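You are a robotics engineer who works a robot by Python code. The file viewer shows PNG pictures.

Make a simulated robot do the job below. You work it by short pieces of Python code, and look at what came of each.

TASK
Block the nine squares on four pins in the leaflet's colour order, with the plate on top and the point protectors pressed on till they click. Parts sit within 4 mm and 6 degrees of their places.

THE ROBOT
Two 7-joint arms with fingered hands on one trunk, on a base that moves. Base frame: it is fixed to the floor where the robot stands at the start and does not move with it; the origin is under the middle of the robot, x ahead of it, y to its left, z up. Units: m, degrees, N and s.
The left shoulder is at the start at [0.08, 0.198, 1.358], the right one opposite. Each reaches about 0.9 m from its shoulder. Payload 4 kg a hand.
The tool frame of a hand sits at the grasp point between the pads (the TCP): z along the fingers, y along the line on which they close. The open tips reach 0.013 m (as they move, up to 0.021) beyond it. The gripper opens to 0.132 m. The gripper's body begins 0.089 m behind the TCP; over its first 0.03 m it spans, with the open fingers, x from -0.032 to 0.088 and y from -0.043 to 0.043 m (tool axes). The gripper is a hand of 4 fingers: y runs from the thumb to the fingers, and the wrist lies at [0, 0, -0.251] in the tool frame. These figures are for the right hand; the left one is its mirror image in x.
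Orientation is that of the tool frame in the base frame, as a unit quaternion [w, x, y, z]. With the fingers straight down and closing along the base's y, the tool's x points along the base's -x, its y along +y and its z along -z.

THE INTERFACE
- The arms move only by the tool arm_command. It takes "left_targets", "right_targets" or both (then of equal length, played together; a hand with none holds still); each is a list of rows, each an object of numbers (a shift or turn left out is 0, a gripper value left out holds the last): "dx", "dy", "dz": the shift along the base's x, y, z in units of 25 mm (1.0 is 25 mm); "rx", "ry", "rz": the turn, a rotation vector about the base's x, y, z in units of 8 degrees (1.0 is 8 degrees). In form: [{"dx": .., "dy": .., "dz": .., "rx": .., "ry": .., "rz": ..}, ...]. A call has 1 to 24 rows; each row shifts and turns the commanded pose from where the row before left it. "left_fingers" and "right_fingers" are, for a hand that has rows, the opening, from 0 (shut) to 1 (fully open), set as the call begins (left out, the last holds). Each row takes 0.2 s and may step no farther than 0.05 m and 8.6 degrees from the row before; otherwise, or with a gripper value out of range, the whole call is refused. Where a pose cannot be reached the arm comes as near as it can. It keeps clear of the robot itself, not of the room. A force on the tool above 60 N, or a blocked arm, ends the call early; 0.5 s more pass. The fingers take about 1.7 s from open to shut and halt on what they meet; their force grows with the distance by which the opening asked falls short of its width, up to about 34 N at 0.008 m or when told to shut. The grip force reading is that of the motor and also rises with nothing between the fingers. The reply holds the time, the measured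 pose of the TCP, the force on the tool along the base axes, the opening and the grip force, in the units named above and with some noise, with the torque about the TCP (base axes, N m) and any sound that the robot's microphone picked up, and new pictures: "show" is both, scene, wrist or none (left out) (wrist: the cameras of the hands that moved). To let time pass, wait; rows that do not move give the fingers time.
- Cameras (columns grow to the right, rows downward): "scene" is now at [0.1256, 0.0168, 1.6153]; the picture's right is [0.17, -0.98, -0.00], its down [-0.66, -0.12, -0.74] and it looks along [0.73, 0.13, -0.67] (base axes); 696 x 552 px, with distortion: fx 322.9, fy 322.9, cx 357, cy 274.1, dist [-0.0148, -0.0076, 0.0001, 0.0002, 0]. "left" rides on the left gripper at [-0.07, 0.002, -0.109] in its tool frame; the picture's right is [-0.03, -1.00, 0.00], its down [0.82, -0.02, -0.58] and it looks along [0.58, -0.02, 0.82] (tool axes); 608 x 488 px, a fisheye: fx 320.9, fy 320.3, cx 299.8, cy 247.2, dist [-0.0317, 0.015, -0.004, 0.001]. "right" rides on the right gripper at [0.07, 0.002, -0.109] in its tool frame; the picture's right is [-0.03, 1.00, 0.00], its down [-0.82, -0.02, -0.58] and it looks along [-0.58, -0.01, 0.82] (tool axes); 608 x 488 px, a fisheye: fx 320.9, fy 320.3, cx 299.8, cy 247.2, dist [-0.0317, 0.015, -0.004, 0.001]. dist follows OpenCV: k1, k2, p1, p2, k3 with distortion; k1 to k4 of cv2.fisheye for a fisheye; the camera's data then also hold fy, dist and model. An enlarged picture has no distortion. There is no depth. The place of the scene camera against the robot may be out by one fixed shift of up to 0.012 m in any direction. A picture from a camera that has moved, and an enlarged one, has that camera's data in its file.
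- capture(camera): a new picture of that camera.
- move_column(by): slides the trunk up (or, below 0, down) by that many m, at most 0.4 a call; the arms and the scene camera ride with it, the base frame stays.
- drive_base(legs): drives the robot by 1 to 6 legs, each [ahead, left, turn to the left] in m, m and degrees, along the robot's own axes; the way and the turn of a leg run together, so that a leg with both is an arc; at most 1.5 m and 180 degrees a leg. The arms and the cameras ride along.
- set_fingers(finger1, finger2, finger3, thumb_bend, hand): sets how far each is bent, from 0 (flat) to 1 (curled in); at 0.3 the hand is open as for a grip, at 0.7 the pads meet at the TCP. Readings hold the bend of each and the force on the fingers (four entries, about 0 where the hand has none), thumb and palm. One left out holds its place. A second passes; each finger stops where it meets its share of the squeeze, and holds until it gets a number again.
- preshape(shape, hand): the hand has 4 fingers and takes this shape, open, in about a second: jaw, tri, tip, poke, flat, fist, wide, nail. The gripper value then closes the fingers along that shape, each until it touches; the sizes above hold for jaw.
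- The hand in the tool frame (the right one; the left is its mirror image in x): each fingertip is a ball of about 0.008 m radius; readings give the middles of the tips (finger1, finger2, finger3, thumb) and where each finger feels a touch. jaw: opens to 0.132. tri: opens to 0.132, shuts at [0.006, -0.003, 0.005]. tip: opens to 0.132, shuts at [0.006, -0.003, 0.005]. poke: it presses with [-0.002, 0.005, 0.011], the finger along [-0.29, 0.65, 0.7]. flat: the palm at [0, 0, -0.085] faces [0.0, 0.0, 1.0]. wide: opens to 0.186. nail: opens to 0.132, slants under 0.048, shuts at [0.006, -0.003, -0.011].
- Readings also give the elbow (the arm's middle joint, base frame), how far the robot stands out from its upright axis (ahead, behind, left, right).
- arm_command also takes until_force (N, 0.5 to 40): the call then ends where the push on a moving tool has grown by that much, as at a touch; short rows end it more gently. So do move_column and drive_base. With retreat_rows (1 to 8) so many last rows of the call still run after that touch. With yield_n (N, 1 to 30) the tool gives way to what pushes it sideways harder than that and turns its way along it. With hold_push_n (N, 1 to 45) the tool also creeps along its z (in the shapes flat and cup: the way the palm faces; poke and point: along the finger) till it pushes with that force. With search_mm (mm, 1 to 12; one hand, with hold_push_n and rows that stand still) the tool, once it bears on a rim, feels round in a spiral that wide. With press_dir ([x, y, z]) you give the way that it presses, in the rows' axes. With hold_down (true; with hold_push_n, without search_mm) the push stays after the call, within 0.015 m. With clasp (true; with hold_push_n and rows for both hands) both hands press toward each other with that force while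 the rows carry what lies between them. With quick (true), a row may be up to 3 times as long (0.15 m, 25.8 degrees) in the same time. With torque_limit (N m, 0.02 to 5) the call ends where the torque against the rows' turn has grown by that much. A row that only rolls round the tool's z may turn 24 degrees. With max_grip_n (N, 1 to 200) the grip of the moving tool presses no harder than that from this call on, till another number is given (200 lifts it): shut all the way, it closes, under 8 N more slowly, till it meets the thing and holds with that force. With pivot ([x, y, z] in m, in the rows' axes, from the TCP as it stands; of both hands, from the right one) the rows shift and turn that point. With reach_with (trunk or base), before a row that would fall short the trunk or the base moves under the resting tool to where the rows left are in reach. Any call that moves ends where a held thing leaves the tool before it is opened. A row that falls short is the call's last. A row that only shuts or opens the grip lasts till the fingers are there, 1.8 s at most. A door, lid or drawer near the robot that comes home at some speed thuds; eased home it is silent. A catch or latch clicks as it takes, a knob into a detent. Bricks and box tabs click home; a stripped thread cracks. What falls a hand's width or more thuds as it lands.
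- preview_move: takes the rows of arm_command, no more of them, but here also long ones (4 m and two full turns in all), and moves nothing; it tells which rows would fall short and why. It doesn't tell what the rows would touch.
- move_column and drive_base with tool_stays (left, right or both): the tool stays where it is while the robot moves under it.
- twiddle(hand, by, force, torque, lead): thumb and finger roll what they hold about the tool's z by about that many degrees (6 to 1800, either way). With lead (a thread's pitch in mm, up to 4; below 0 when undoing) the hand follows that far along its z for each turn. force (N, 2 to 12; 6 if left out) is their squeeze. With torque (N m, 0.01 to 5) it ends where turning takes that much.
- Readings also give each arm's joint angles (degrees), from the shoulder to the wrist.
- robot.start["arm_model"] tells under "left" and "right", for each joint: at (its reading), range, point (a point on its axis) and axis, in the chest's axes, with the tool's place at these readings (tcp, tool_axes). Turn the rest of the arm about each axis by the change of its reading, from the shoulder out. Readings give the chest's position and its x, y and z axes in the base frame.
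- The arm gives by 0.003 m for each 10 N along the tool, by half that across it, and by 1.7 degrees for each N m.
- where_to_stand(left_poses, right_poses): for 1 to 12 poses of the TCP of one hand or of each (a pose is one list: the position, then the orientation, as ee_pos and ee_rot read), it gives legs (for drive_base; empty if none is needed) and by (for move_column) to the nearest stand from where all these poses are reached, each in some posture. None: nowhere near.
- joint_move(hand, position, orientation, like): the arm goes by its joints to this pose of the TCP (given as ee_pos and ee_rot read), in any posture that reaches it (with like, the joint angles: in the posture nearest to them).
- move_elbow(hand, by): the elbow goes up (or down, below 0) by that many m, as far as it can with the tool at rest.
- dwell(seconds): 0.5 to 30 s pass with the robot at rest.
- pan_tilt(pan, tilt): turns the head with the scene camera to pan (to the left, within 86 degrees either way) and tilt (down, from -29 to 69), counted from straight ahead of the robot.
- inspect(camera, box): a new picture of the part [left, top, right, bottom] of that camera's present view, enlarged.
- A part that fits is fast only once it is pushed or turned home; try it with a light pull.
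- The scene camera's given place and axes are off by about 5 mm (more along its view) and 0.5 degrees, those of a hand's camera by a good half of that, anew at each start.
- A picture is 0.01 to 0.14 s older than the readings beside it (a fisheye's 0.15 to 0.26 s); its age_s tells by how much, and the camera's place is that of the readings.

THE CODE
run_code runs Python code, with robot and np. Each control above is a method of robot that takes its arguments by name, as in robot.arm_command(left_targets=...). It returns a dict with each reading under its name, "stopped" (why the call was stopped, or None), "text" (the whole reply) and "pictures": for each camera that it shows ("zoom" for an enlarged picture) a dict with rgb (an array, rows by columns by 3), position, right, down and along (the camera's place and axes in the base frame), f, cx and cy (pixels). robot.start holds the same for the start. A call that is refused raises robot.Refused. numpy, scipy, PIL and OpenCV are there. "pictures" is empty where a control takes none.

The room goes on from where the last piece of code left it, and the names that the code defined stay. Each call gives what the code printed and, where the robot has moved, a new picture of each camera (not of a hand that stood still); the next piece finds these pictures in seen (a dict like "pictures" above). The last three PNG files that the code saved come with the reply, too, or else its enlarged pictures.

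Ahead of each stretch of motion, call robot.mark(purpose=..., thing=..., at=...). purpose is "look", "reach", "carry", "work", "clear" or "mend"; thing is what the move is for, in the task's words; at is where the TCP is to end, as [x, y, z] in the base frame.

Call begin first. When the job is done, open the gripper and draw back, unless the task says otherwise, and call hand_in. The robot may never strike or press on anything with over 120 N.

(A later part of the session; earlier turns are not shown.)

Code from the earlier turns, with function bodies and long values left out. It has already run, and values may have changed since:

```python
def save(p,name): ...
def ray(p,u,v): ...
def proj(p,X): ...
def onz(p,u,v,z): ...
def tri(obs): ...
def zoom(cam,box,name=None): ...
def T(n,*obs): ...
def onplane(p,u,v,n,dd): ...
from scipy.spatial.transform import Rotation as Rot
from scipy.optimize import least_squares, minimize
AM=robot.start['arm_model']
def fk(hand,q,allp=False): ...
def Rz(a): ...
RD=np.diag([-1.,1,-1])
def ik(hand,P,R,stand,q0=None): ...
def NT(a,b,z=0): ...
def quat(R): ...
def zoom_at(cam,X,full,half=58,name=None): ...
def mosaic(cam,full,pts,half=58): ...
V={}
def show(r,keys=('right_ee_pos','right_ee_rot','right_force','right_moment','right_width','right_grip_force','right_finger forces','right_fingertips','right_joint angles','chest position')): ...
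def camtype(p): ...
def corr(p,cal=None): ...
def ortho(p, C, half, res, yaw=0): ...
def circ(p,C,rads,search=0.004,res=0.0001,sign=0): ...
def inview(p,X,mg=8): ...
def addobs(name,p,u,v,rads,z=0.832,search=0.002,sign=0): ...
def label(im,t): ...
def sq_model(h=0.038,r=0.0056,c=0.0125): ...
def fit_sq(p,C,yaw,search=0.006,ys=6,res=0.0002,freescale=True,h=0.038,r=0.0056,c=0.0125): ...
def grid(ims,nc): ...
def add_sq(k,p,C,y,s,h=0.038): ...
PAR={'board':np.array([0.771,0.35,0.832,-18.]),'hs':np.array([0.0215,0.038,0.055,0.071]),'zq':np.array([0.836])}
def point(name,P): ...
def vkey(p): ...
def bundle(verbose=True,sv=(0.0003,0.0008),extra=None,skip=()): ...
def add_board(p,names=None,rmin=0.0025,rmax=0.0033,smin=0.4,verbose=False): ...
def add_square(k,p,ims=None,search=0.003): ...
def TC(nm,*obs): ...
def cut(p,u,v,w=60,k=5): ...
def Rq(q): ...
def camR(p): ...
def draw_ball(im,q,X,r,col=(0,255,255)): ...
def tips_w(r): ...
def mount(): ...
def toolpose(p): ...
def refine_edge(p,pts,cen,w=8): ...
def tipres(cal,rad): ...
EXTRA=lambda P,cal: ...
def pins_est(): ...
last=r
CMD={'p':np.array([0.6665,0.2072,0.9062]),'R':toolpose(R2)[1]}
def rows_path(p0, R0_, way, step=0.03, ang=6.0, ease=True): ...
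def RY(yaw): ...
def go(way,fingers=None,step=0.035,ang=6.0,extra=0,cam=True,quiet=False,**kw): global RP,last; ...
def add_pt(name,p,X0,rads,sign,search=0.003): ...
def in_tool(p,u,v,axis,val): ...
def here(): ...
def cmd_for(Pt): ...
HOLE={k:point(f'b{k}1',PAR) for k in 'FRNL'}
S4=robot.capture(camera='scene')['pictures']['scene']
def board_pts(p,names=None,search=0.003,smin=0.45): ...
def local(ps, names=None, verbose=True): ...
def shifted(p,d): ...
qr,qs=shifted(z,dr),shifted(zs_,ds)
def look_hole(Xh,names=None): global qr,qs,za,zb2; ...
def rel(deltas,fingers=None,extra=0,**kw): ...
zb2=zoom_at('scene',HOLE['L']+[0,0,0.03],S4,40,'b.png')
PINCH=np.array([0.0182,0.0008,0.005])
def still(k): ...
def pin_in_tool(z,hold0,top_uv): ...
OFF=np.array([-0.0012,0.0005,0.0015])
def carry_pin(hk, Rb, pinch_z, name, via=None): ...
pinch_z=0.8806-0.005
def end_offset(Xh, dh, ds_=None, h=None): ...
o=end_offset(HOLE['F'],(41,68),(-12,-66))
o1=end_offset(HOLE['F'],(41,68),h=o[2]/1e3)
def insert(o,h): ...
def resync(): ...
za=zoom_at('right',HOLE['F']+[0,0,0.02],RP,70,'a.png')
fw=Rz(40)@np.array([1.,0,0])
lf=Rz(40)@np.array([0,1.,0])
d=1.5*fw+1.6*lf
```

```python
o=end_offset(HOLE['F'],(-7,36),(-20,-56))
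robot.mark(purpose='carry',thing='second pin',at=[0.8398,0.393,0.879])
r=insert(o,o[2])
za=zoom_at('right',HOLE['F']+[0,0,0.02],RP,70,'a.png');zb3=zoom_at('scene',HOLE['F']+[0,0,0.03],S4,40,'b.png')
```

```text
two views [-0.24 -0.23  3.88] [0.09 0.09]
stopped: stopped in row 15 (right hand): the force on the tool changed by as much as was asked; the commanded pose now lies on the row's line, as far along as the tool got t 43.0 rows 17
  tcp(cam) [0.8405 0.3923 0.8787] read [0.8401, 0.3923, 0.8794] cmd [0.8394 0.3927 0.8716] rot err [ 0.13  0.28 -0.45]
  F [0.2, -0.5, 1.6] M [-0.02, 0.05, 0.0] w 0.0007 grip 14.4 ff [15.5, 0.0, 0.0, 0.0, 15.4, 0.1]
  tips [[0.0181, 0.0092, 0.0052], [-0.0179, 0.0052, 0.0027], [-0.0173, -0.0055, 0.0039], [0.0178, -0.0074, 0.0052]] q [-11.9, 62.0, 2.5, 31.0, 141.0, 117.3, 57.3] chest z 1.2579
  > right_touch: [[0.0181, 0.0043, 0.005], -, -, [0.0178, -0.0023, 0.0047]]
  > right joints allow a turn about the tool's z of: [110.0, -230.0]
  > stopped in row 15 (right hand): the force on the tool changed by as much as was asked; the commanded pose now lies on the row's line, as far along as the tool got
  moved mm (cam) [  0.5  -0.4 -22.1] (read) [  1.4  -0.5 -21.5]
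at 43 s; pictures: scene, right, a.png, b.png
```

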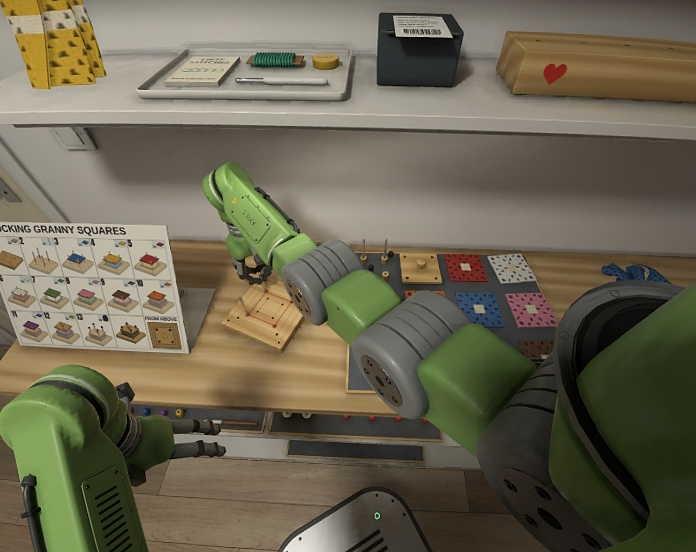

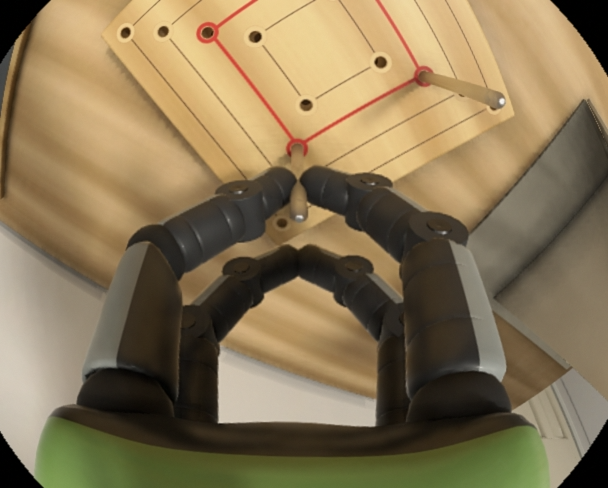

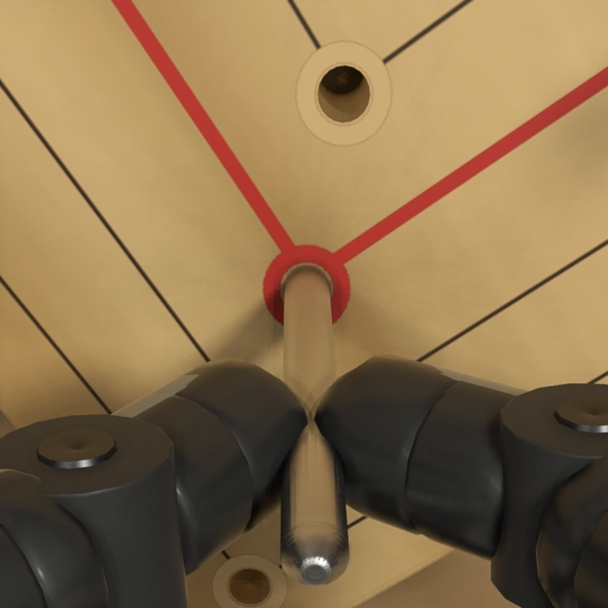

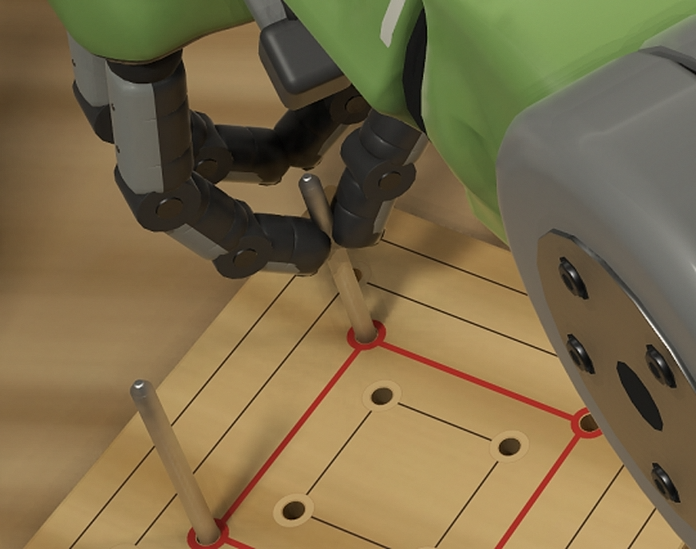

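```python
def RL(yaw,lean): return Rz(yaw)@Rot.from_euler('y',-lean,degrees=True).as_matrix()@RD
def release_pin(name):
    resync();p0=CMD['p'].copy();Rc=CMD['R']
    robot.mark(purpose='clear',thing=name,at=[float(p0[0]),float(p0[1]),float(p0[2]+0.042)])
    r=go(still(2)+[(p0+[0,0,0.015],Rc),(p0+[0,0,0.042],Rc)],fingers=0.22,quiet=True)
    print('released',r['stopped'],r['right_width'],r['right_ee_pos'])
def reach_pin(pin,Rg,name):
    Pt=np.array([pin[0],pin[1],0.877])-Rg@PINCH;pc=Pt+OFF
    robot.mark(purpose='reach',thing=name,at=list(map(float,Pt)))
    u=(pc-CMD['p'])*[1,1,0];u/=np.linalg.norm(u)
    way=[(pc-u*0.016+[0,0,0.041],Rg),(pc+[0,0,0.034],Rg),(pc+[0,0,0.012],Rg),(pc,Rg)]
    return go(way,step=0.04,extra=3)
release_pin('second pin')
OFF=np.array([-0.0012,0.0010,0.0005])
r=reach_pin(PAR['hoFL'],RL(14,8),'third pin')
z=zoom('right',[220,100,380,260],'a.png')
S5=robot.capture(camera='scene')['pictures']['scene'];zs_=zoom_at('scene',(0.778,0.355,0.85),S5,58,'b.png')
```

```text
resync: measured-cmd [ 1.  -0.4  7.5]
released None 0.028 [0.8383, 0.3922, 0.9207]
stopped: None t 48.5 rows 13
  tcp(cam) [0.9881 0.1448 0.8852] read [0.9872, 0.1453, 0.8838] cmd [0.9894 0.1453 0.885 ] rot err [0.32 0.15 0.18]
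  F [0.2, -0.3, -0.6] M [0.03, 0.01, 0.03] w 0.028 grip 0.2 ff [0.0, 0.0, 0.1, 0.1, 0.1, 0.0]
  tips [[0.018, 0.0224, 0.0054], [-0.0176, 0.0223, 0.0051], [-0.0177, -0.0218, 0.0043], [0.0176, -0.0229, 0.0044]] q [14.7, 42.5, 16.2, 49.0, 136.5, 123.7, 52.3] chest z 1.2582
  > right_mean force: [-0.12, 0.09, -0.26]
  > right joints allow a turn about the tool's z of: [120.0, -230.0]
at 49 s; pictures: scene, right, a.png, b.png
```

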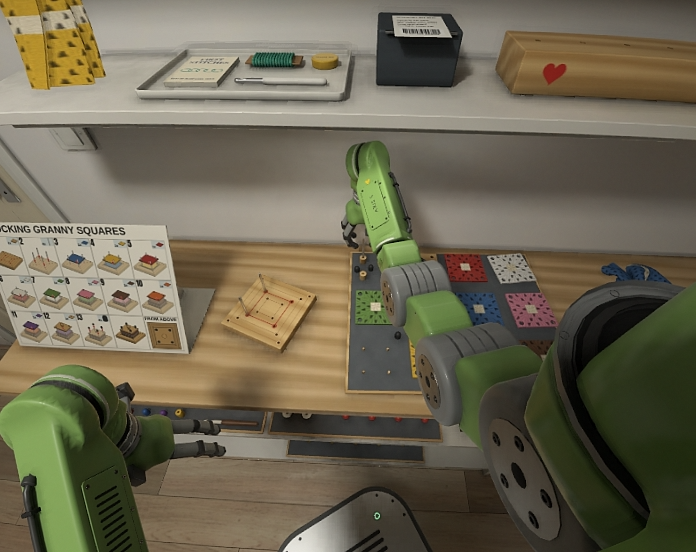

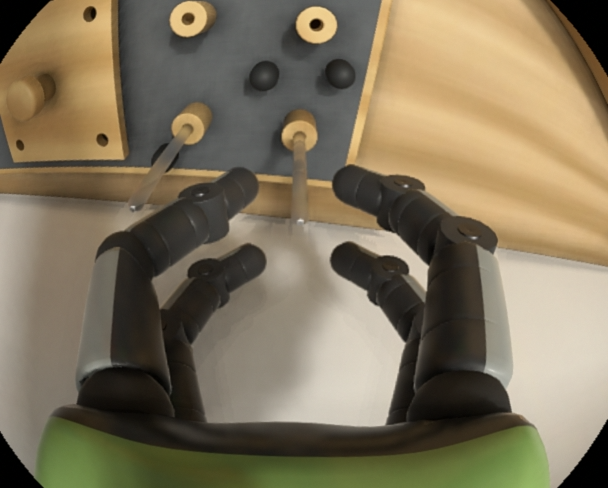

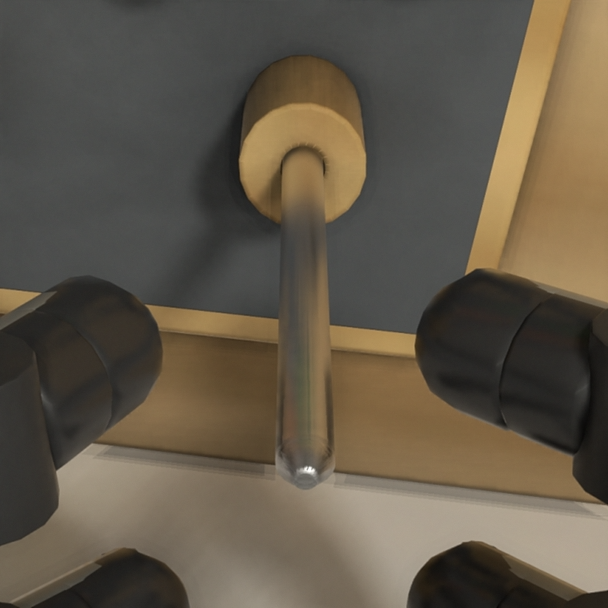

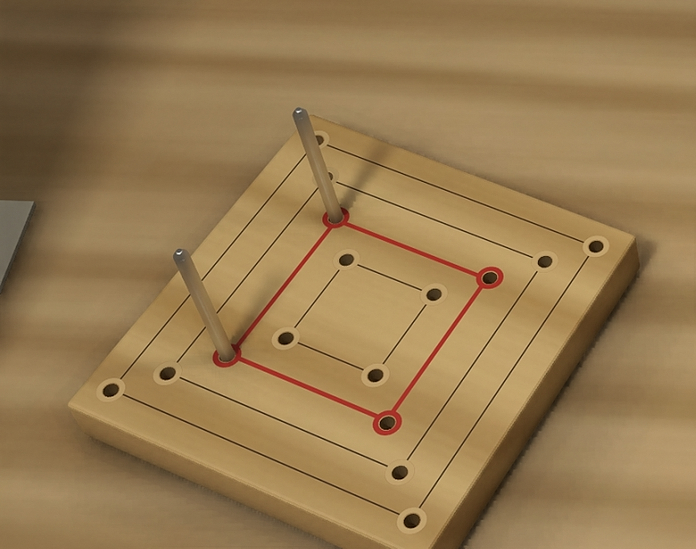

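```python
V['r8']={'caps':zoom('right',[150,0,380,190],'b.png')}
PINCH=np.array([0.0182,0.0012,0.005])
d=pin_in_tool(z,PAR['hoFL'],(306,478))
if np.linalg.norm(d)>0.0013: r=go([(CMD['p']+d,CMD['R'])],quiet=True)
r=go([],fingers=0.0,extra=3,max_grip_n=15)
z=zoom('right',[220,100,380,260],'a.png')
```

```text
holder [0.9718 0.1425 0.8273] 9.31 top [0.9718 0.1425 0.899 ] pinch [0.971  0.1418 0.8777] delta mm [0.84 0.68 0.  ]
stopped: None t 50.6 rows 3
  tcp(cam) [0.9883 0.145  0.8856] read [0.9875, 0.1455, 0.8842] cmd [0.9894 0.1453 0.885 ] rot err [0.33 0.14 0.18]
  F [-1.0, 0.7, -0.6] M [0.01, 0.04, 0.0] w 0.0 grip 7.2 ff [6.5, 0.1, 0.0, 0.1, 6.3, 0.1]
  tips [[0.0182, 0.0087, 0.0065], [-0.0179, 0.0057, 0.0049], [-0.0174, -0.0075, 0.0036], [0.0175, -0.0084, 0.0047]] q [14.7, 42.6, 16.2, 48.9, 136.6, 123.7, 52.3] chest z 1.2582
  > right_mean force: [0.24, -0.16, 0.0]
  > right_touch: [[0.0176, 0.0031, 0.0065], -, -, [0.0162, -0.0022, 0.0062]]
  > right joints allow a turn about the tool's z of: [120.0, -230.0]
at 51 s; pictures: scene, right, b.png, a.png
```

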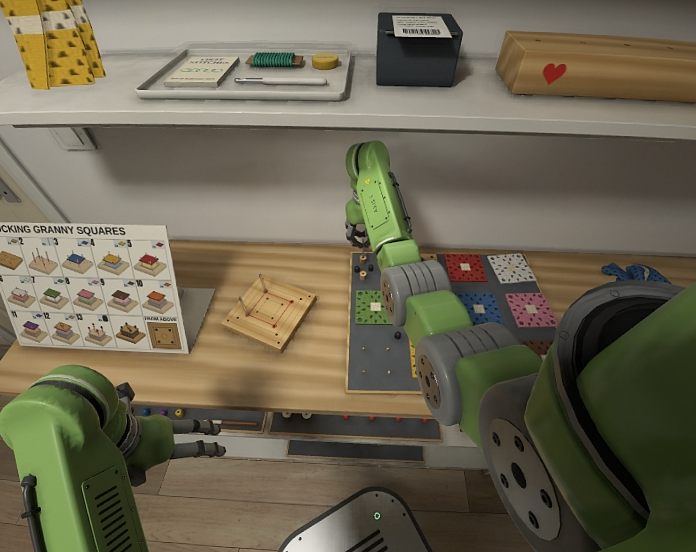

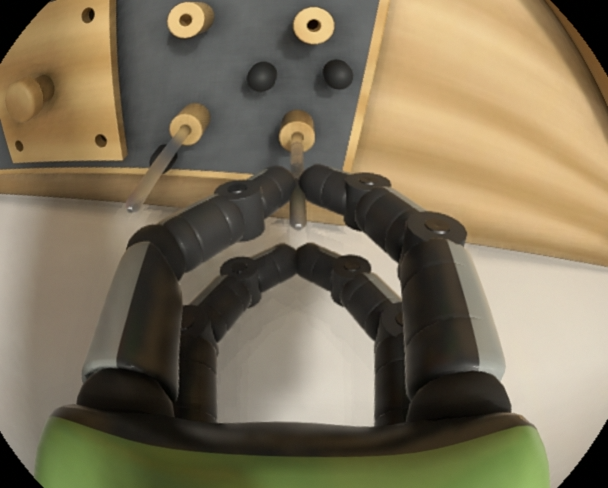

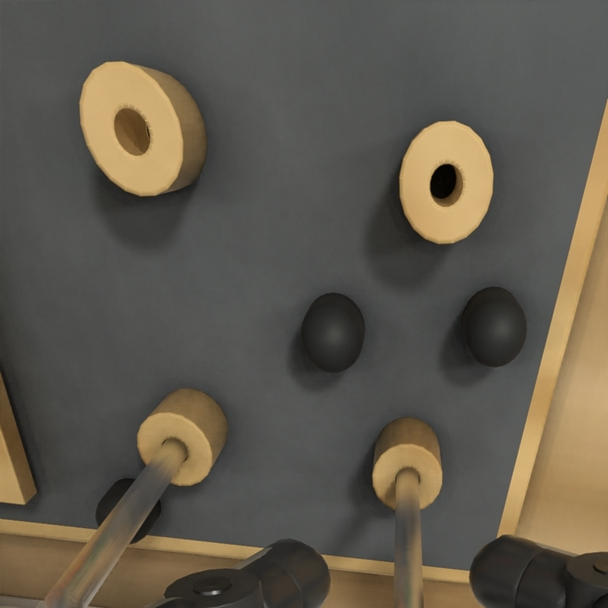

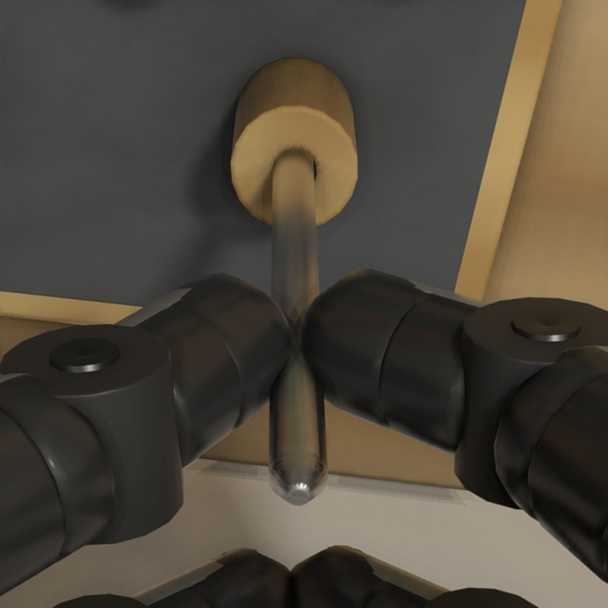

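```python
def carry_pin(hk,Rb,pinch_z,name):
    Pt=np.array([*HOLE[hk][:2],pinch_z+0.8257+0.004-0.809])-Rb@PINCH;pc=Pt+OFF
    robot.mark(purpose='carry',thing=name,at=[float(Pt[0]),float(Pt[1]),float(Pt[2]-0.022)])
    p0=CMD['p'].copy();Rc=CMD['R']
    u=(pc-p0)*[1,1,0];u/=np.linalg.norm(u)
    way=[(p0+[0,0,0.008],Rc),(p0+[0,0,0.021],Rc),(p0+[0,0,0.034],Rc),(p0+u*0.018+[0,0,0.038],Rc)]
    way+=[(pc-u*0.034+[0,0,0.017],Rb),(pc-u*0.012+[0,0,0.014],Rb),(pc-u*0.002+[0,0,0.007],Rb),(pc,Rb)]
    k=len(rows_path(p0,Rc,way,0.04))
    return go(way,step=0.04,extra=min(6,24-k))
r=carry_pin('N',RL(40,8),0.8772,'third pin')
look_hole(HOLE['N'],['N0','N2','N3','L0','L2','R0','R1','R2','F0']);save(za,'b.png');save(zb2,'c.png')
```

```text
stopped: None t 55.6 rows 20
  tcp(cam) [0.7403 0.34   0.9033] read [0.7401, 0.339, 0.9042] cmd [0.7404 0.3408 0.9059] rot err [ 0.2   0.24 -0.25]
  F [-0.9, -0.3, 0.0] M [-0.03, 0.0, -0.03] w 0.0 grip 14.9 ff [0.0, 0.0, 0.0, 0.0, 0.0, 0.0]
  tips [[0.0179, 0.0037, 0.0034], [-0.018, 0.0039, 0.0044], [-0.0182, -0.0059, 0.0035], [0.0181, -0.0043, 0.0042]] q [-16.6, 15.8, 38.3, 67.1, 117.7, 149.0, 39.6] chest z 1.2576
  > right_mean force: [-0.07, -0.12, 0.07]
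  > right joints allow a turn about the tool's z of: [140.0, -230.0]
local ['N0', 'N2'] [-0.19 -1.41  1.21] rms 0.008 r 3.05
local ['N0', 'N2', 'N3', 'L2'] [-0.07  0.75 -0.28] rms 0.02 r 3.02
crop origin 261 288 scale 6 hole px 311.7987244575617 338.13798020832724
crop origin 325 265 scale 8 hole px 362.9508587758729 302.8801517268368
at 56 s; pictures: scene, right, a.png, b.png, c.png
```

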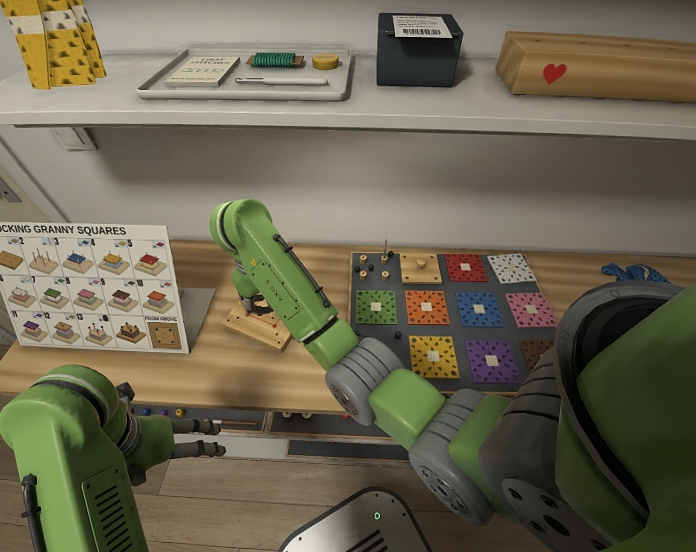

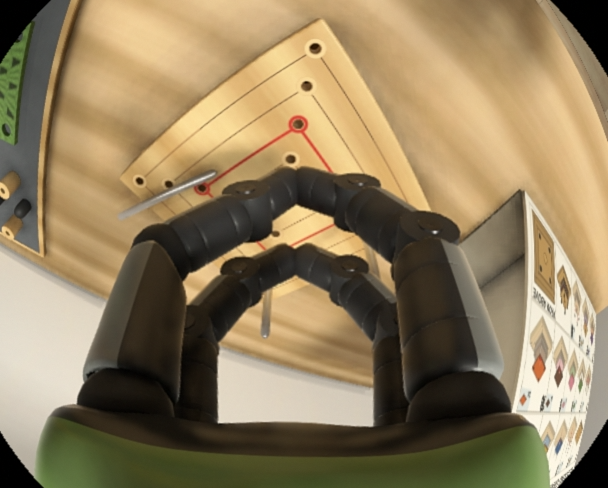

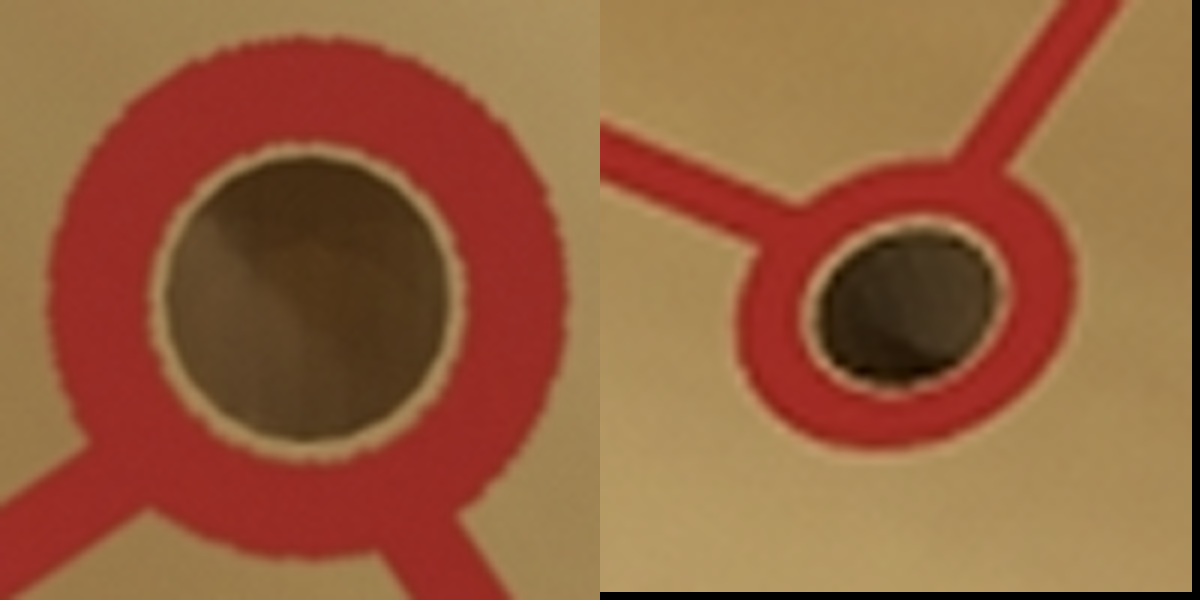

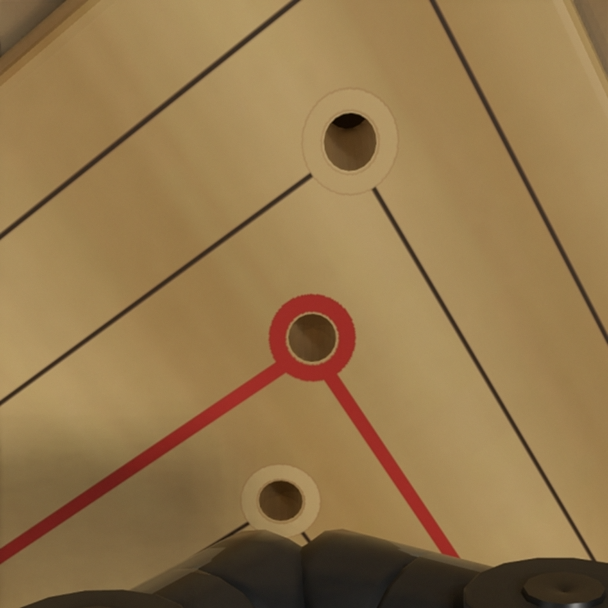

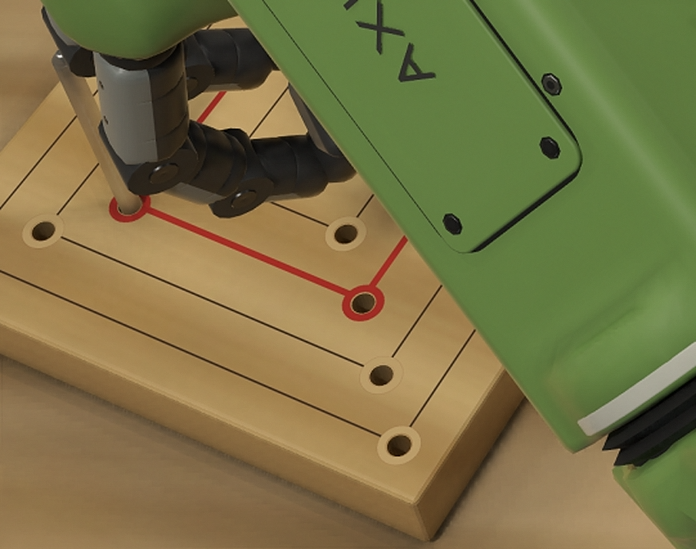

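```python
print(last['text'])
zd=zoom('right',[100,130,240,260],'a.png')
S6=robot.capture(camera='scene')['pictures']['scene'];zs_=zoom_at('scene',(0.84,0.26,0.83),S6,58,'b.png')
zl_=zoom('right',[0,100,300,400],'c.png')
```

```text
clock: 55.6
left_ee_pos: [0.4123, 0.4006, 0.9075]
left_ee_rot: [-0.001, -0.295, 0.955, -0.001]
left_force: [0.7, 0.5, -0.5]
left_mean force: [0.09, -0.19, 0.09]
left_moment: [0.0, -0.03, 0.02]
left_width: 0.132
left_grip_force: 0.0
left_shape: jaw
left_bend: [0.3, 0.3, 0.3, 0.3]
left_finger forces: [0.0, 0.1, 0.0, 0.1, 0.1, 0.0]
left_fingertips: [[-0.018, 0.0737, 0.0052], [0.0179, 0.074, 0.0046], [0.0183, -0.0745, 0.005], [-0.0181, -0.074, 0.0042]]
left_joint angles: [-3.7, -60.4, 93.0, 84.4, 109.7, 159.8, -156.6]
left_elbow: [0.1647, 0.2512, 1.0527]
right_ee_pos: [0.7401, 0.339, 0.9042]
right_ee_rot: [0.064, -0.339, 0.938, 0.027]
right_force: [-0.9, -0.3, 0.0]
right_mean force: [-0.07, -0.12, 0.07]
right_moment: [-0.03, 0.0, -0.03]
right_width: 0.0
right_grip_force: 14.9
right_shape: tip
right_bend: [0.72, 0.72, 0.71, 0.71]
right_finger forces: [0.0, 0.0, 0.0, 0.0, 0.0, 0.0]
right_fingertips: [[0.0179, 0.0037, 0.0034], [-0.018, 0.0039, 0.0044], [-0.0182, -0.0059, 0.0035], [0.0181, -0.0043, 0.0042]]
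right_joint angles: [-16.6, 15.8, 38.3, 67.1, 117.7, 149.0, 39.6]
right_elbow: [0.5366, 0.0952, 1.0263]
right joints allow a turn about the tool's z of: [140.0, -230.0]
trunk travel left (down, up): [-0.667, 0.173]
robot x, y, heading: [0.231, 0.0546, 34.3]
stands out: [0.609, 0.275, 0.275, 0.282]
chest position: [0.232, 0.06, 1.2576]
chest axes: [[0.8253, 0.5647, -0.0018], [-0.5647, 0.8253, -0.0004], [0.0013, 0.0013, 1.0]]
head pan, tilt: [-28.0, 49.9]
at 56 s; pictures: a.png, b.png, c.png
```

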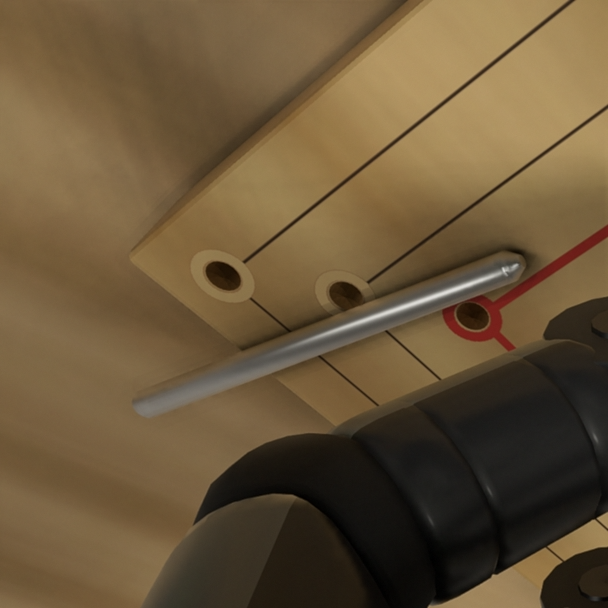

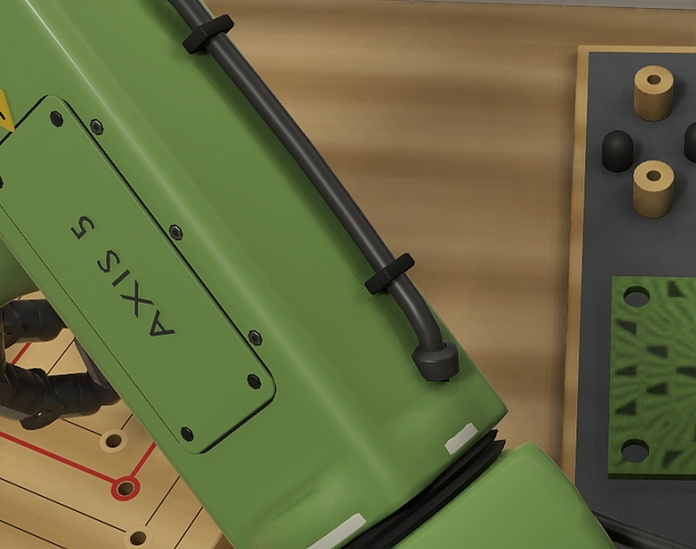

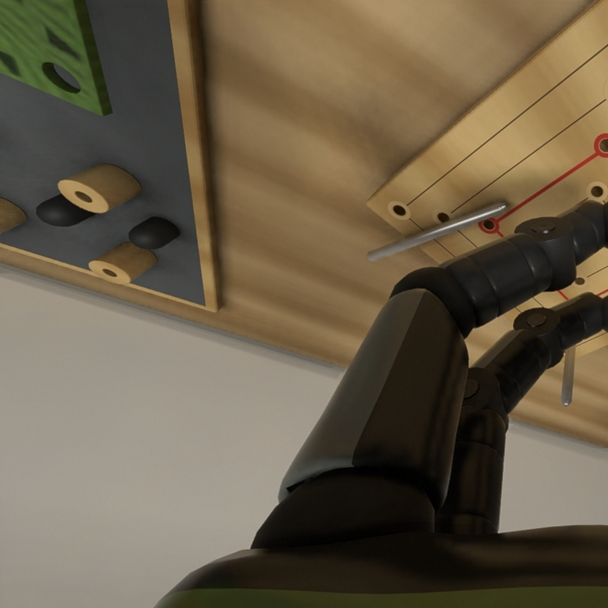

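```python
dr=local([zd,za],['R3','N0','N1','N2']);q=shifted(zd,dr)
A_=onz(q,524,264,0.8287);B_=onz(q,140,408,0.8287);print('tip',A_,'end',B_,np.linalg.norm(A_-B_),np.degrees(np.arctan2(*(B_-A_)[[1,0]])))
Bc=PAR['board'];toB=lambda X:(Rz(-Bc[3])@(X-Bc[:3]))
print('board frame',toB(A_),toB(B_),'corner',toB(onz(q,131,259,0.8257)))
stand=(0.232,0.059,34.4,1.256)
def ikn(P,R,q0):
    x,y,h,zc=stand
    Pc=Rz(-h)@(np.array(P)-[x,y,zc]);Rc=Rz(-h)@R
    lo,hi=np.array(AM['right']['range']).T;q0=np.clip(q0,lo+.5,hi-.5)
    def f(q):
        p,r=fk('right',q);return np.r_[(p-Pc)*1000,Rot.from_matrix(r@Rc.T).as_rotvec()*300,(q-q0)*0.002]
    s=least_squares(f,q0,bounds=(lo,hi));pts=fk('right',s.x,True)[2]@Rz(h).T+[x,y,zc]
    return s.x,np.linalg.norm(s.fun[:6]),pts
qn=np.array(last['right_joint angles'])
for al in (25,45,60):
    q_=qn.copy();q_,e_,_=ikn((0.81,0.29,0.86),RY(-31),q_);print('alpha',al,q_.round(),round(e_,1))
    for s in np.linspace(0.1,1,10):
        P=np.array([0.81,0.29,0.93])*(1-s)+np.array([0.7275,0.3295,0.90])*s
        q_,e_,pts=ikn(P,RL(-31+(al-180+31)*s,-90*s),q_);print('   ',round(s,1),q_.round(),round(e_,1),'elbow',pts[3].round(2),'wrist',pts[5].round(2))
```

```text
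local ['R3', 'N0', 'N1', 'N2'] [-0.2  -1.41  1.35] rms 0.03 r 3.03
tip [0.7831 0.3078 0.8287] end [0.8626 0.2609 0.8287] 0.09229409049493059 -30.54116248806906
board frame [ 0.0206 -0.0426  0.003 ] [ 0.1107 -0.0628  0.003 ] corner [ 0.083  -0.0838  0.    ]
alpha 25 [ -7.  30.  19.  62. 121. 147. 103.] 0.0
    0.1 [ -3.  28.  37.  52. 116. 164. 102.] 0.0 elbow [0.6  0.09 1.07] wrist [0.83 0.27 1.18]
    0.2 [  0.  27.  29.  64. 126. 164. 116.] 0.0 elbow [0.6  0.07 1.04] wrist [0.84 0.23 1.16]
    0.3 [  3.  24.  21.  77. 145. 153. 140.] 0.0 elbow [0.59 0.05 1.01] wrist [0.83 0.2  1.14]
    0.4 [  5.  18.  16.  90. 164. 136. 164.] 0.0 elbow [0.56 0.03 0.98] wrist [0.8  0.16 1.12]
    0.5 [  7.  28. -12. 115. 164. 137. 172.] 49.5 elbow [0.55 0.01 0.96] wrist [0.78 0.13 1.13]
    0.6 [ 10.  25. -12. 122. 164. 140. 172.] 119.3 elbow [ 0.54 -0.    0.95] wrist [0.76 0.1  1.14]
    0.7 [ 14.  21. -12. 129. 164. 142. 172.] 188.6 elbow [ 0.52 -0.02  0.94] wrist [0.74 0.06 1.14]
    0.8 [ 18.  17. -12. 137. 164. 142. 172.] 256.2 elbow [ 0.51 -0.03  0.93] wrist [0.71 0.03 1.15]
    0.9 [-14.  21.  -4. 147.  98. 164. 172.] 288.5 elbow [0.51 0.05 0.95] wrist [0.58 0.14 1.24]
    1.0 [-26.  21.   2. 147.  75. 164. 172.] 331.6 elbow [0.49 0.08 0.96] wrist [0.53 0.16 1.25]
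alpha 45 [ -7.  30.  19.  62. 121. 147. 103.] 0.0
    0.1 [ -3.  28.  37.  51. 116. 164. 100.] 0.0 elbow [0.6  0.09 1.07] wrist [0.83 0.27 1.18]
    0.2 [ -0.  28.  31.  60. 126. 164. 112.] 0.0 elbow [0.61 0.08 1.05] wrist [0.84 0.24 1.16]
    0.3 [  3.  25.  23.  72. 144. 155. 132.] 0.0 elbow [0.6  0.06 1.02] wrist [0.84 0.2  1.14]
    0.4 [  6.  20.  19.  83. 163. 141. 154.] 0.0 elbow [0.58 0.03 0.99] wrist [0.82 0.16 1.12]
    0.5 [  5.  30. -12. 111. 164. 139. 167.] 38.8 elbow [0.56 0.02 0.96] wrist [0.78 0.15 1.13]
    0.6 [  7.  26. -12. 119. 164. 140. 172.] 88.8 elbow [0.54 0.01 0.95] wrist [0.76 0.12 1.14]
    0.7 [ 10.  24. -12. 125. 164. 142. 172.] 149.1 elbow [ 0.53 -0.    0.95] wrist [0.75 0.09 1.14]
    0.8 [ 13.  21. -12. 132. 164. 142. 172.] 210.4 elbow [ 0.52 -0.02  0.94] wrist [0.73 0.07 1.15]
    0.9 [ 15.  18. -12. 139. 164. 142. 172.] 270.6 elbow [ 0.51 -0.03  0.93] wrist [0.7  0.04 1.16]
    1.0 [ 17.  15. -12. 146. 164. 140. 172.] 328.5 elbow [ 0.49 -0.03  0.93] wrist [0.67 0.02 1.17]
alpha 60 [ -7.  30.  19.  62. 121. 147. 103.] 0.0
    0.1 [ -3.  28.  38.  51. 116. 164.  98.] 0.0 elbow [0.6  0.09 1.07] wrist [0.83 0.27 1.18]
    0.2 [ -0.  28.  32.  58. 126. 164. 109.] 0.0 elbow [0.61 0.08 1.05] wrist [0.84 0.24 1.16]
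    0.3 [  3.  26.  24.  68. 142. 157. 125.] 0.0 elbow [0.6  0.06 1.03] wrist [0.85 0.21 1.14]
    0.4 [  6.  22.  20.  78. 162. 144. 145.] 0.0 elbow [0.59 0.04 1.  ] wrist [0.84 0.17 1.12]
    0.5 [  7.  33. -12. 106. 164. 145. 156.] 35.5 elbow [0.57 0.03 0.97] wrist [0.81 0.15 1.12]
    0.6 [  5.  28. -12. 116. 164. 141. 170.] 82.2 elbow [0.55 0.02 0.96] wrist [0.77 0.14 1.14]
    0.7 [  7.  25. -12. 123. 164. 142. 172.] 130.3 elbow [0.54 0.01 0.95] wrist [0.75 0.12 1.14]
    0.8 [  9.  23. -12. 129. 164. 143. 172.] 184.7 elbow [ 0.53 -0.    0.94] wrist [0.73 0.09 1.15]
    0.9 [ 11.  21. -12. 135. 164. 143. 172.] 240.3 elbow [ 0.52 -0.01  0.94] wrist [0.71 0.07 1.16]
    1.0 [ 13.  18. -12. 141. 164. 143. 172.] 295.1 elbow [ 0.51 -0.02  0.93] wrist [0.69 0.05 1.17]
at 56 s; pictures: none, as the robot has not moved
```

```python
def recover_path(al,Pend):
    P0=np.array([0.812,0.291,0.87]);out=[]
    for s in np.linspace(0,1,31)[1:]:
        yaw=-31+(al+180+31)*min(1,s/0.92)
        ln=-90*np.clip((s-0.45)/0.55,0,1)
        ks=[0,0.15,0.4,0.75,1.0];Ps=np.array([P0,(0.80,0.26,0.90),(0.77,0.235,0.91),(0.73,0.27,0.925),Pend])
        out.append((np.array([np.interp(s,ks,Ps[:,i]) for i in range(3)]),RL(yaw,ln)))
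    return out
for al in (30,50):
    q_=qn.copy();q_,e_,_=ikn((0.812,0.291,0.87),RY(-31),q_);print('alpha',al,q_.round(),round(e_,1))
    pth=recover_path(al,(0.7275,0.3295,0.91))+[(np.array([0.7275,0.3295,zz]),RL(al+180,-90)) for zz in (0.89,0.87)]
    for i,(P,R_) in enumerate(pth):
        q_,e_,pts=ikn(P,R_,q_)
        if i%2 or e_>1: print('   ',i,q_.round(),round(e_,1),'j3',pts[2].round(2),'elbow',pts[3].round(2),'wrist',pts[5].round(2))
```

```text
alpha 30 [ -7.  31.  20.  62. 119. 149. 101.] 0.0
    1 [ -6.  25.  30.  60. 115. 154.  79.] 0.0 j3 [ 0.46 -0.01  1.1 ] elbow [0.58 0.09 1.04] wrist [0.81 0.28 1.13]
    3 [ -5.  19.  42.  55. 113. 156.  58.] 0.0 j3 [ 0.45 -0.03  1.1 ] elbow [0.58 0.08 1.05] wrist [0.8  0.26 1.15]
    5 [ -5.  14.  50.  51. 113. 156.  41.] 0.0 j3 [ 0.44 -0.03  1.09] elbow [0.57 0.07 1.05] wrist [0.79 0.25 1.15]
    7 [ -5.   9.  58.  48. 114. 155.  24.] 0.0 j3 [ 0.43 -0.04  1.09] elbow [0.56 0.06 1.06] wrist [0.79 0.25 1.16]
    9 [ -5.   5.  64.  45. 115. 153.   8.] 0.0 j3 [ 0.42 -0.05  1.09] elbow [0.55 0.06 1.06] wrist [0.78 0.24 1.16]
    11 [ -5.   1.  71.  42. 117. 151.  -8.] 0.0 j3 [ 0.41 -0.06  1.09] elbow [0.54 0.05 1.07] wrist [0.77 0.23 1.16]
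    13 [ -7.   1.  75.  35. 116. 150. -22.] 0.0 j3 [ 0.41 -0.06  1.09] elbow [0.54 0.06 1.08] wrist [0.76 0.25 1.16]
    15 [-14.   5.  79.  22. 107. 148. -35.] 0.0 j3 [ 0.42 -0.05  1.09] elbow [0.53 0.08 1.11] wrist [0.74 0.3  1.16]
    17 [-21.   4.  82.  18.  99. 142. -44.] 0.0 j3 [ 0.41 -0.05  1.09] elbow [0.51 0.09 1.11] wrist [0.69 0.34 1.15]
    19 [-28.  -6.  86.  22.  95. 133. -49.] 0.0 j3 [ 0.4  -0.07  1.09] elbow [0.48 0.08 1.1 ] wrist [0.62 0.35 1.13]
    21 [-34. -21.  90.  32.  94. 118. -50.] 0.0 j3 [ 0.39 -0.12  1.1 ] elbow [0.45 0.04 1.07] wrist [0.56 0.33 1.1 ]
    23 [-38. -36.  90.  45.  95.  97. -45.] 0.0 j3 [ 0.38 -0.15  1.12] elbow [ 0.43 -0.01  1.05] wrist [0.52 0.29 1.06]
    25 [-37. -49.  85.  57.  98.  70. -37.] 0.0 j3 [ 0.37 -0.18  1.15] elbow [ 0.41 -0.06  1.03] wrist [0.5  0.23 1.01]
    27 [-33. -51.  75.  64.  93.  44. -21.] 0.0 j3 [ 0.36 -0.18  1.15] elbow [ 0.4  -0.09  1.01] wrist [0.51 0.19 0.96]
    29 [-35. -40.  59.  64.  70.  46.  -2.] 0.0 j3 [ 0.37 -0.16  1.13] elbow [ 0.4  -0.08  0.98] wrist [0.51 0.2  0.91]
    31 [-35. -34.  52.  60.  63.  47.   6.] 0.0 j3 [ 0.37 -0.15  1.12] elbow [ 0.41 -0.07  0.97] wrist [0.51 0.2  0.87]
alpha 50 [ -7.  31.  20.  62. 119. 149. 101.] 0.0
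    1 [ -6.  25.  31.  59. 115. 154.  77.] 0.0 j3 [ 0.46 -0.01  1.1 ] elbow [0.58 0.09 1.04] wrist [0.81 0.28 1.13]
    3 [ -5.  19.  42.  55. 113. 156.  56.] 0.0 j3 [ 0.45 -0.03  1.1 ] elbow [0.58 0.08 1.05] wrist [0.8  0.26 1.15]
    5 [ -5.  14.  51.  51. 113. 155.  37.] 0.0 j3 [ 0.44 -0.03  1.09] elbow [0.57 0.07 1.05] wrist [0.79 0.25 1.15]
    7 [ -5.   9.  58.  47. 115. 154.  19.] 0.0 j3 [ 0.43 -0.04  1.09] elbow [0.56 0.06 1.06] wrist [0.79 0.25 1.16]
    9 [ -5.   5.  65.  44. 116. 152.   2.] 0.0 j3 [ 0.42 -0.05  1.09] elbow [0.55 0.06 1.07] wrist [0.78 0.24 1.16]
    11 [ -5.   0.  72.  41. 118. 150. -15.] 0.0 j3 [ 0.41 -0.06  1.09] elbow [0.54 0.05 1.07] wrist [0.77 0.23 1.16]
    13 [ -7.   1.  76.  34. 117. 148. -31.] 0.0 j3 [ 0.41 -0.06  1.09] elbow [0.54 0.06 1.09] wrist [0.76 0.25 1.16]
    15 [-14.   2.  81.  25. 108. 145. -44.] 0.0 j3 [ 0.41 -0.06  1.09] elbow [0.53 0.07 1.1 ] wrist [0.72 0.3  1.16]
    17 [-21.  -4.  85.  25. 103. 137. -53.] 0.0 j3 [ 0.4  -0.07  1.09] elbow [0.5  0.07 1.1 ] wrist [0.67 0.32 1.15]
    19 [-28. -17.  89.  34. 101. 124. -57.] 0.0 j3 [ 0.39 -0.1   1.1 ] elbow [0.46 0.05 1.08] wrist [0.6  0.32 1.13]
    21 [-33. -35.  90.  50. 104. 105. -58.] 0.0 j3 [ 0.37 -0.15  1.12] elbow [ 0.43 -0.    1.05] wrist [0.55 0.28 1.1 ]
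    23 [-33. -49.  85.  66. 112.  78. -55.] 0.0 j3 [ 0.36 -0.18  1.15] elbow [ 0.41 -0.06  1.03] wrist [0.53 0.22 1.06]
    25 [-26. -57.  78.  74. 127.  42. -55.] 0.0 j3 [ 0.34 -0.18  1.17] elbow [ 0.38 -0.1   1.02] wrist [0.54 0.16 1.01]
    27 [-15. -66.  91.  54. 164.   0. -74.] 2.8 j3 [ 0.31 -0.18  1.19] elbow [ 0.38 -0.1   1.05] wrist [0.57 0.13 0.96]
    29 [-17. -27.  22.  97. 145.   3. -56.] 0.0 j3 [ 0.36 -0.12  1.11] elbow [ 0.37 -0.1   0.94] wrist [0.57 0.14 0.91]
    31 [-16.  -9. -12. 108. 164.  -3. -73.] 4.7 j3 [ 0.39 -0.08  1.09] elbow [ 0.38 -0.1   0.92] wrist [0.57 0.13 0.87]
at 56 s; pictures: none, as the robot has not moved
```

```python
ax=(B_-A_)/np.linalg.norm(B_-A_);yawp=np.degrees(np.arctan2(ax[1],ax[0]))
Cg=A_+ax*0.033
robot.mark(purpose='mend',thing='dropped third pin',at=[float(Cg[0]),float(Cg[1]),0.828])
r=robot.preshape(shape='nail',hand='right');show(r);last=r
p0=CMD['p'].copy()
pc=np.array([Cg[0],Cg[1],0.862])+OFF
r=go([(p0+[0.004,-0.01,0.018],RL(32,6)),(pc+[-0.012,0.0,0.06],RY(yawp+14)),(pc+[0,0,0.03],RY(yawp)),(pc,RY(yawp))],fingers=0.13,step=0.03,ang=7,extra=6)
z=zoom('right',[180,60,420,300],'a.png')
S6=robot.capture(camera='scene')['pictures']['scene'];zs_=zoom_at('scene',(0.81,0.29,0.84),S6,45,'b.png')
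```

```text
stopped: None t 56.5
   right_ee_pos [0.7398, 0.3387, 0.9044]
   right_ee_rot [0.065, -0.339, 0.938, 0.027]
   right_force [0.2, 0.3, -0.3]
   right_moment [0.03, 0.0, -0.03]
   right_width 0.1222
   right_grip_force 0.0
   right_finger forces [0.1, 0.0, 0.0, 0.1, 0.0, 0.0]
   right_fingertips [[0.018, 0.0716, 0.0064], [-0.0176, 0.0704, 0.007], [-0.0184, -0.0676, 0.0075], [0.0192, -0.0697, 0.0066]]
   right_joint angles [-16.6, 15.7, 38.4, 67.1, 117.6, 149.1, 39.5]
   chest position [0.232, 0.06, 1.2576]
stopped: None t 60.2 rows 18
  tcp(cam) [0.8111 0.2927 0.8618] read [0.8121, 0.292, 0.8623] cmd [0.8103 0.292  0.8625] rot err [ 0.18  0.09 -0.13]
  F [0.1, -0.3, -0.6] M [0.02, 0.05, 0.03] w 0.0165 grip 0.1 ff [0.0, 0.1, 0.1, 0.0, 0.0, 0.1]
  tips [[0.0179, 0.0163, -0.0114], [-0.0181, 0.0169, -0.0109], [-0.0178, -0.0158, -0.0115], [0.0179, -0.017, -0.0114]] q [-6.8, 34.1, 10.8, 68.8, 118.5, 149.8, 100.3] chest z 1.2576
  > right_mean force: [0.17, 0.08, -0.22]
  > right joints allow a turn about the tool's z of: [70.0, -290.0]
at 60 s; pictures: scene, right, a.png, b.png
```

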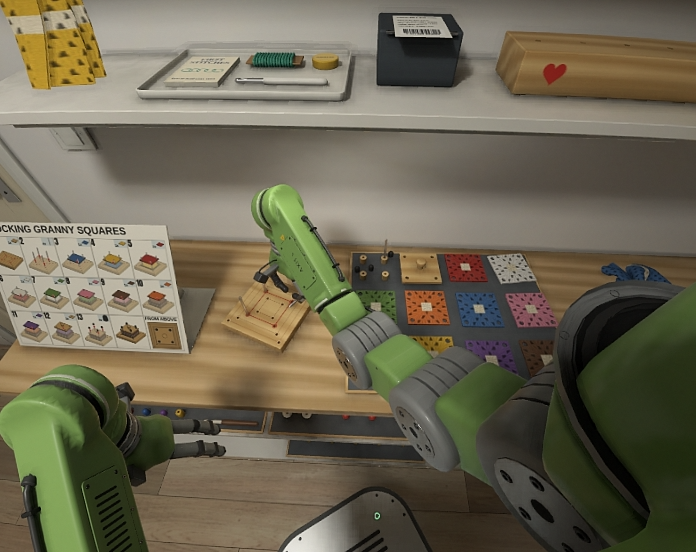

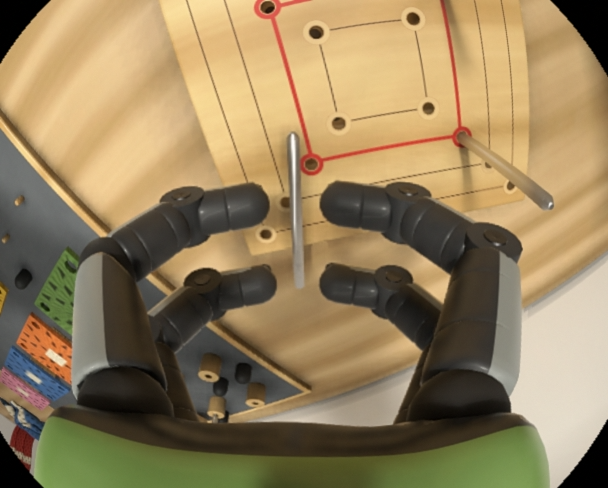

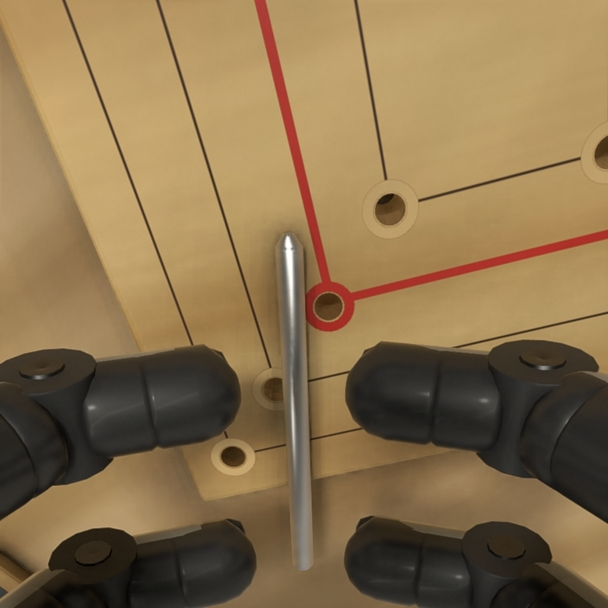

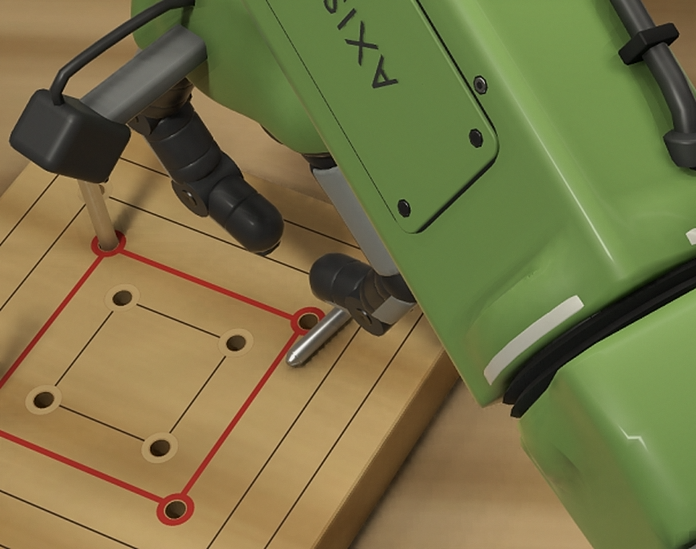

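```python
q=corr(z);P_,R_=here()
a_=R_.T@(onz(q,288,233,0.8287)-P_);b_=R_.T@(onz(q,304,570,0.8287)-P_);print('pin in tool',a_,b_,np.linalg.norm(a_-b_))
print('gap near',in_tool(z,241,392,2,-0.0113),in_tool(z,346,392,2,-0.0113),'far',in_tool(z,256,560,2,-0.0113),in_tool(z,346,560,2,-0.0113))
y0=np.interp(0,[b_[0],a_[0]],[b_[1],a_[1]]);dyaw=np.degrees(np.arctan2(b_[1]-a_[1],a_[0]-b_[0]));print('y at 0',y0,'dyaw',dyaw)
d=R_@np.array([a_[0]-0.033,y0,0])
p0=CMD['p'].copy();Rn=Rz(dyaw)@CMD['R']
way=[(p0+d+[0,0,-0.012],Rn),(p0+d+[0,0,-0.024],Rn),(p0+d+[0,0,-0.031],Rn)]+[(p0+d+[0,0,-0.031-0.0015*k],Rn) for k in range(1,12)]
r=go(way,until_force=3)
z=zoom('right',[180,60,420,300],'a.png');zs_=zoom_at('scene',(0.81,0.29,0.84),S6,35,'b.png')
```

```text
pin in tool [ 0.0324 -0.0014  0.0332] [-0.061  -0.0003  0.0329] 0.09344853659162053
gap near [ 0.0193 -0.0085 -0.0113] [ 0.0189  0.0086 -0.0113] far [-0.0173 -0.0085 -0.0113] [-0.0176  0.009  -0.0113]
y at 0 -0.001007492115724523 dyaw 0.6318569315511612
stopped: stopped in row 11 (right hand): the force on the tool changed by as much as was asked; the commanded pose now lies on the row's line, as far along as the tool got t 63.6 rows 14
  tcp(cam) [0.811  0.2904 0.8239] read [0.8114, 0.2897, 0.8232] cmd [0.8103 0.2909 0.815 ] rot err [ 0.02  0.09 -0.27]
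  F [-0.4, -0.1, 0.1] M [0.0, 0.01, 0.0] w 0.0166 grip 0.1 ff [0.0, 0.1, 0.0, 0.1, 0.2, 0.1]
  tips [[0.0179, 0.0163, -0.0114], [-0.0175, 0.0161, -0.0115], [-0.0179, -0.017, -0.0105], [0.0184, -0.0165, -0.0112]] q [-6.7, 34.3, 5.4, 68.9, 126.9, 139.0, 108.2] chest z 1.2576
  > right joints allow a turn about the tool's z of: [60.0, -290.0]
  > stopped in row 11 (right hand): the force on the tool changed by as much as was asked; the commanded pose now lies on the row's line, as far along as the tool got
at 64 s; pictures: scene, right, a.png, b.png
```

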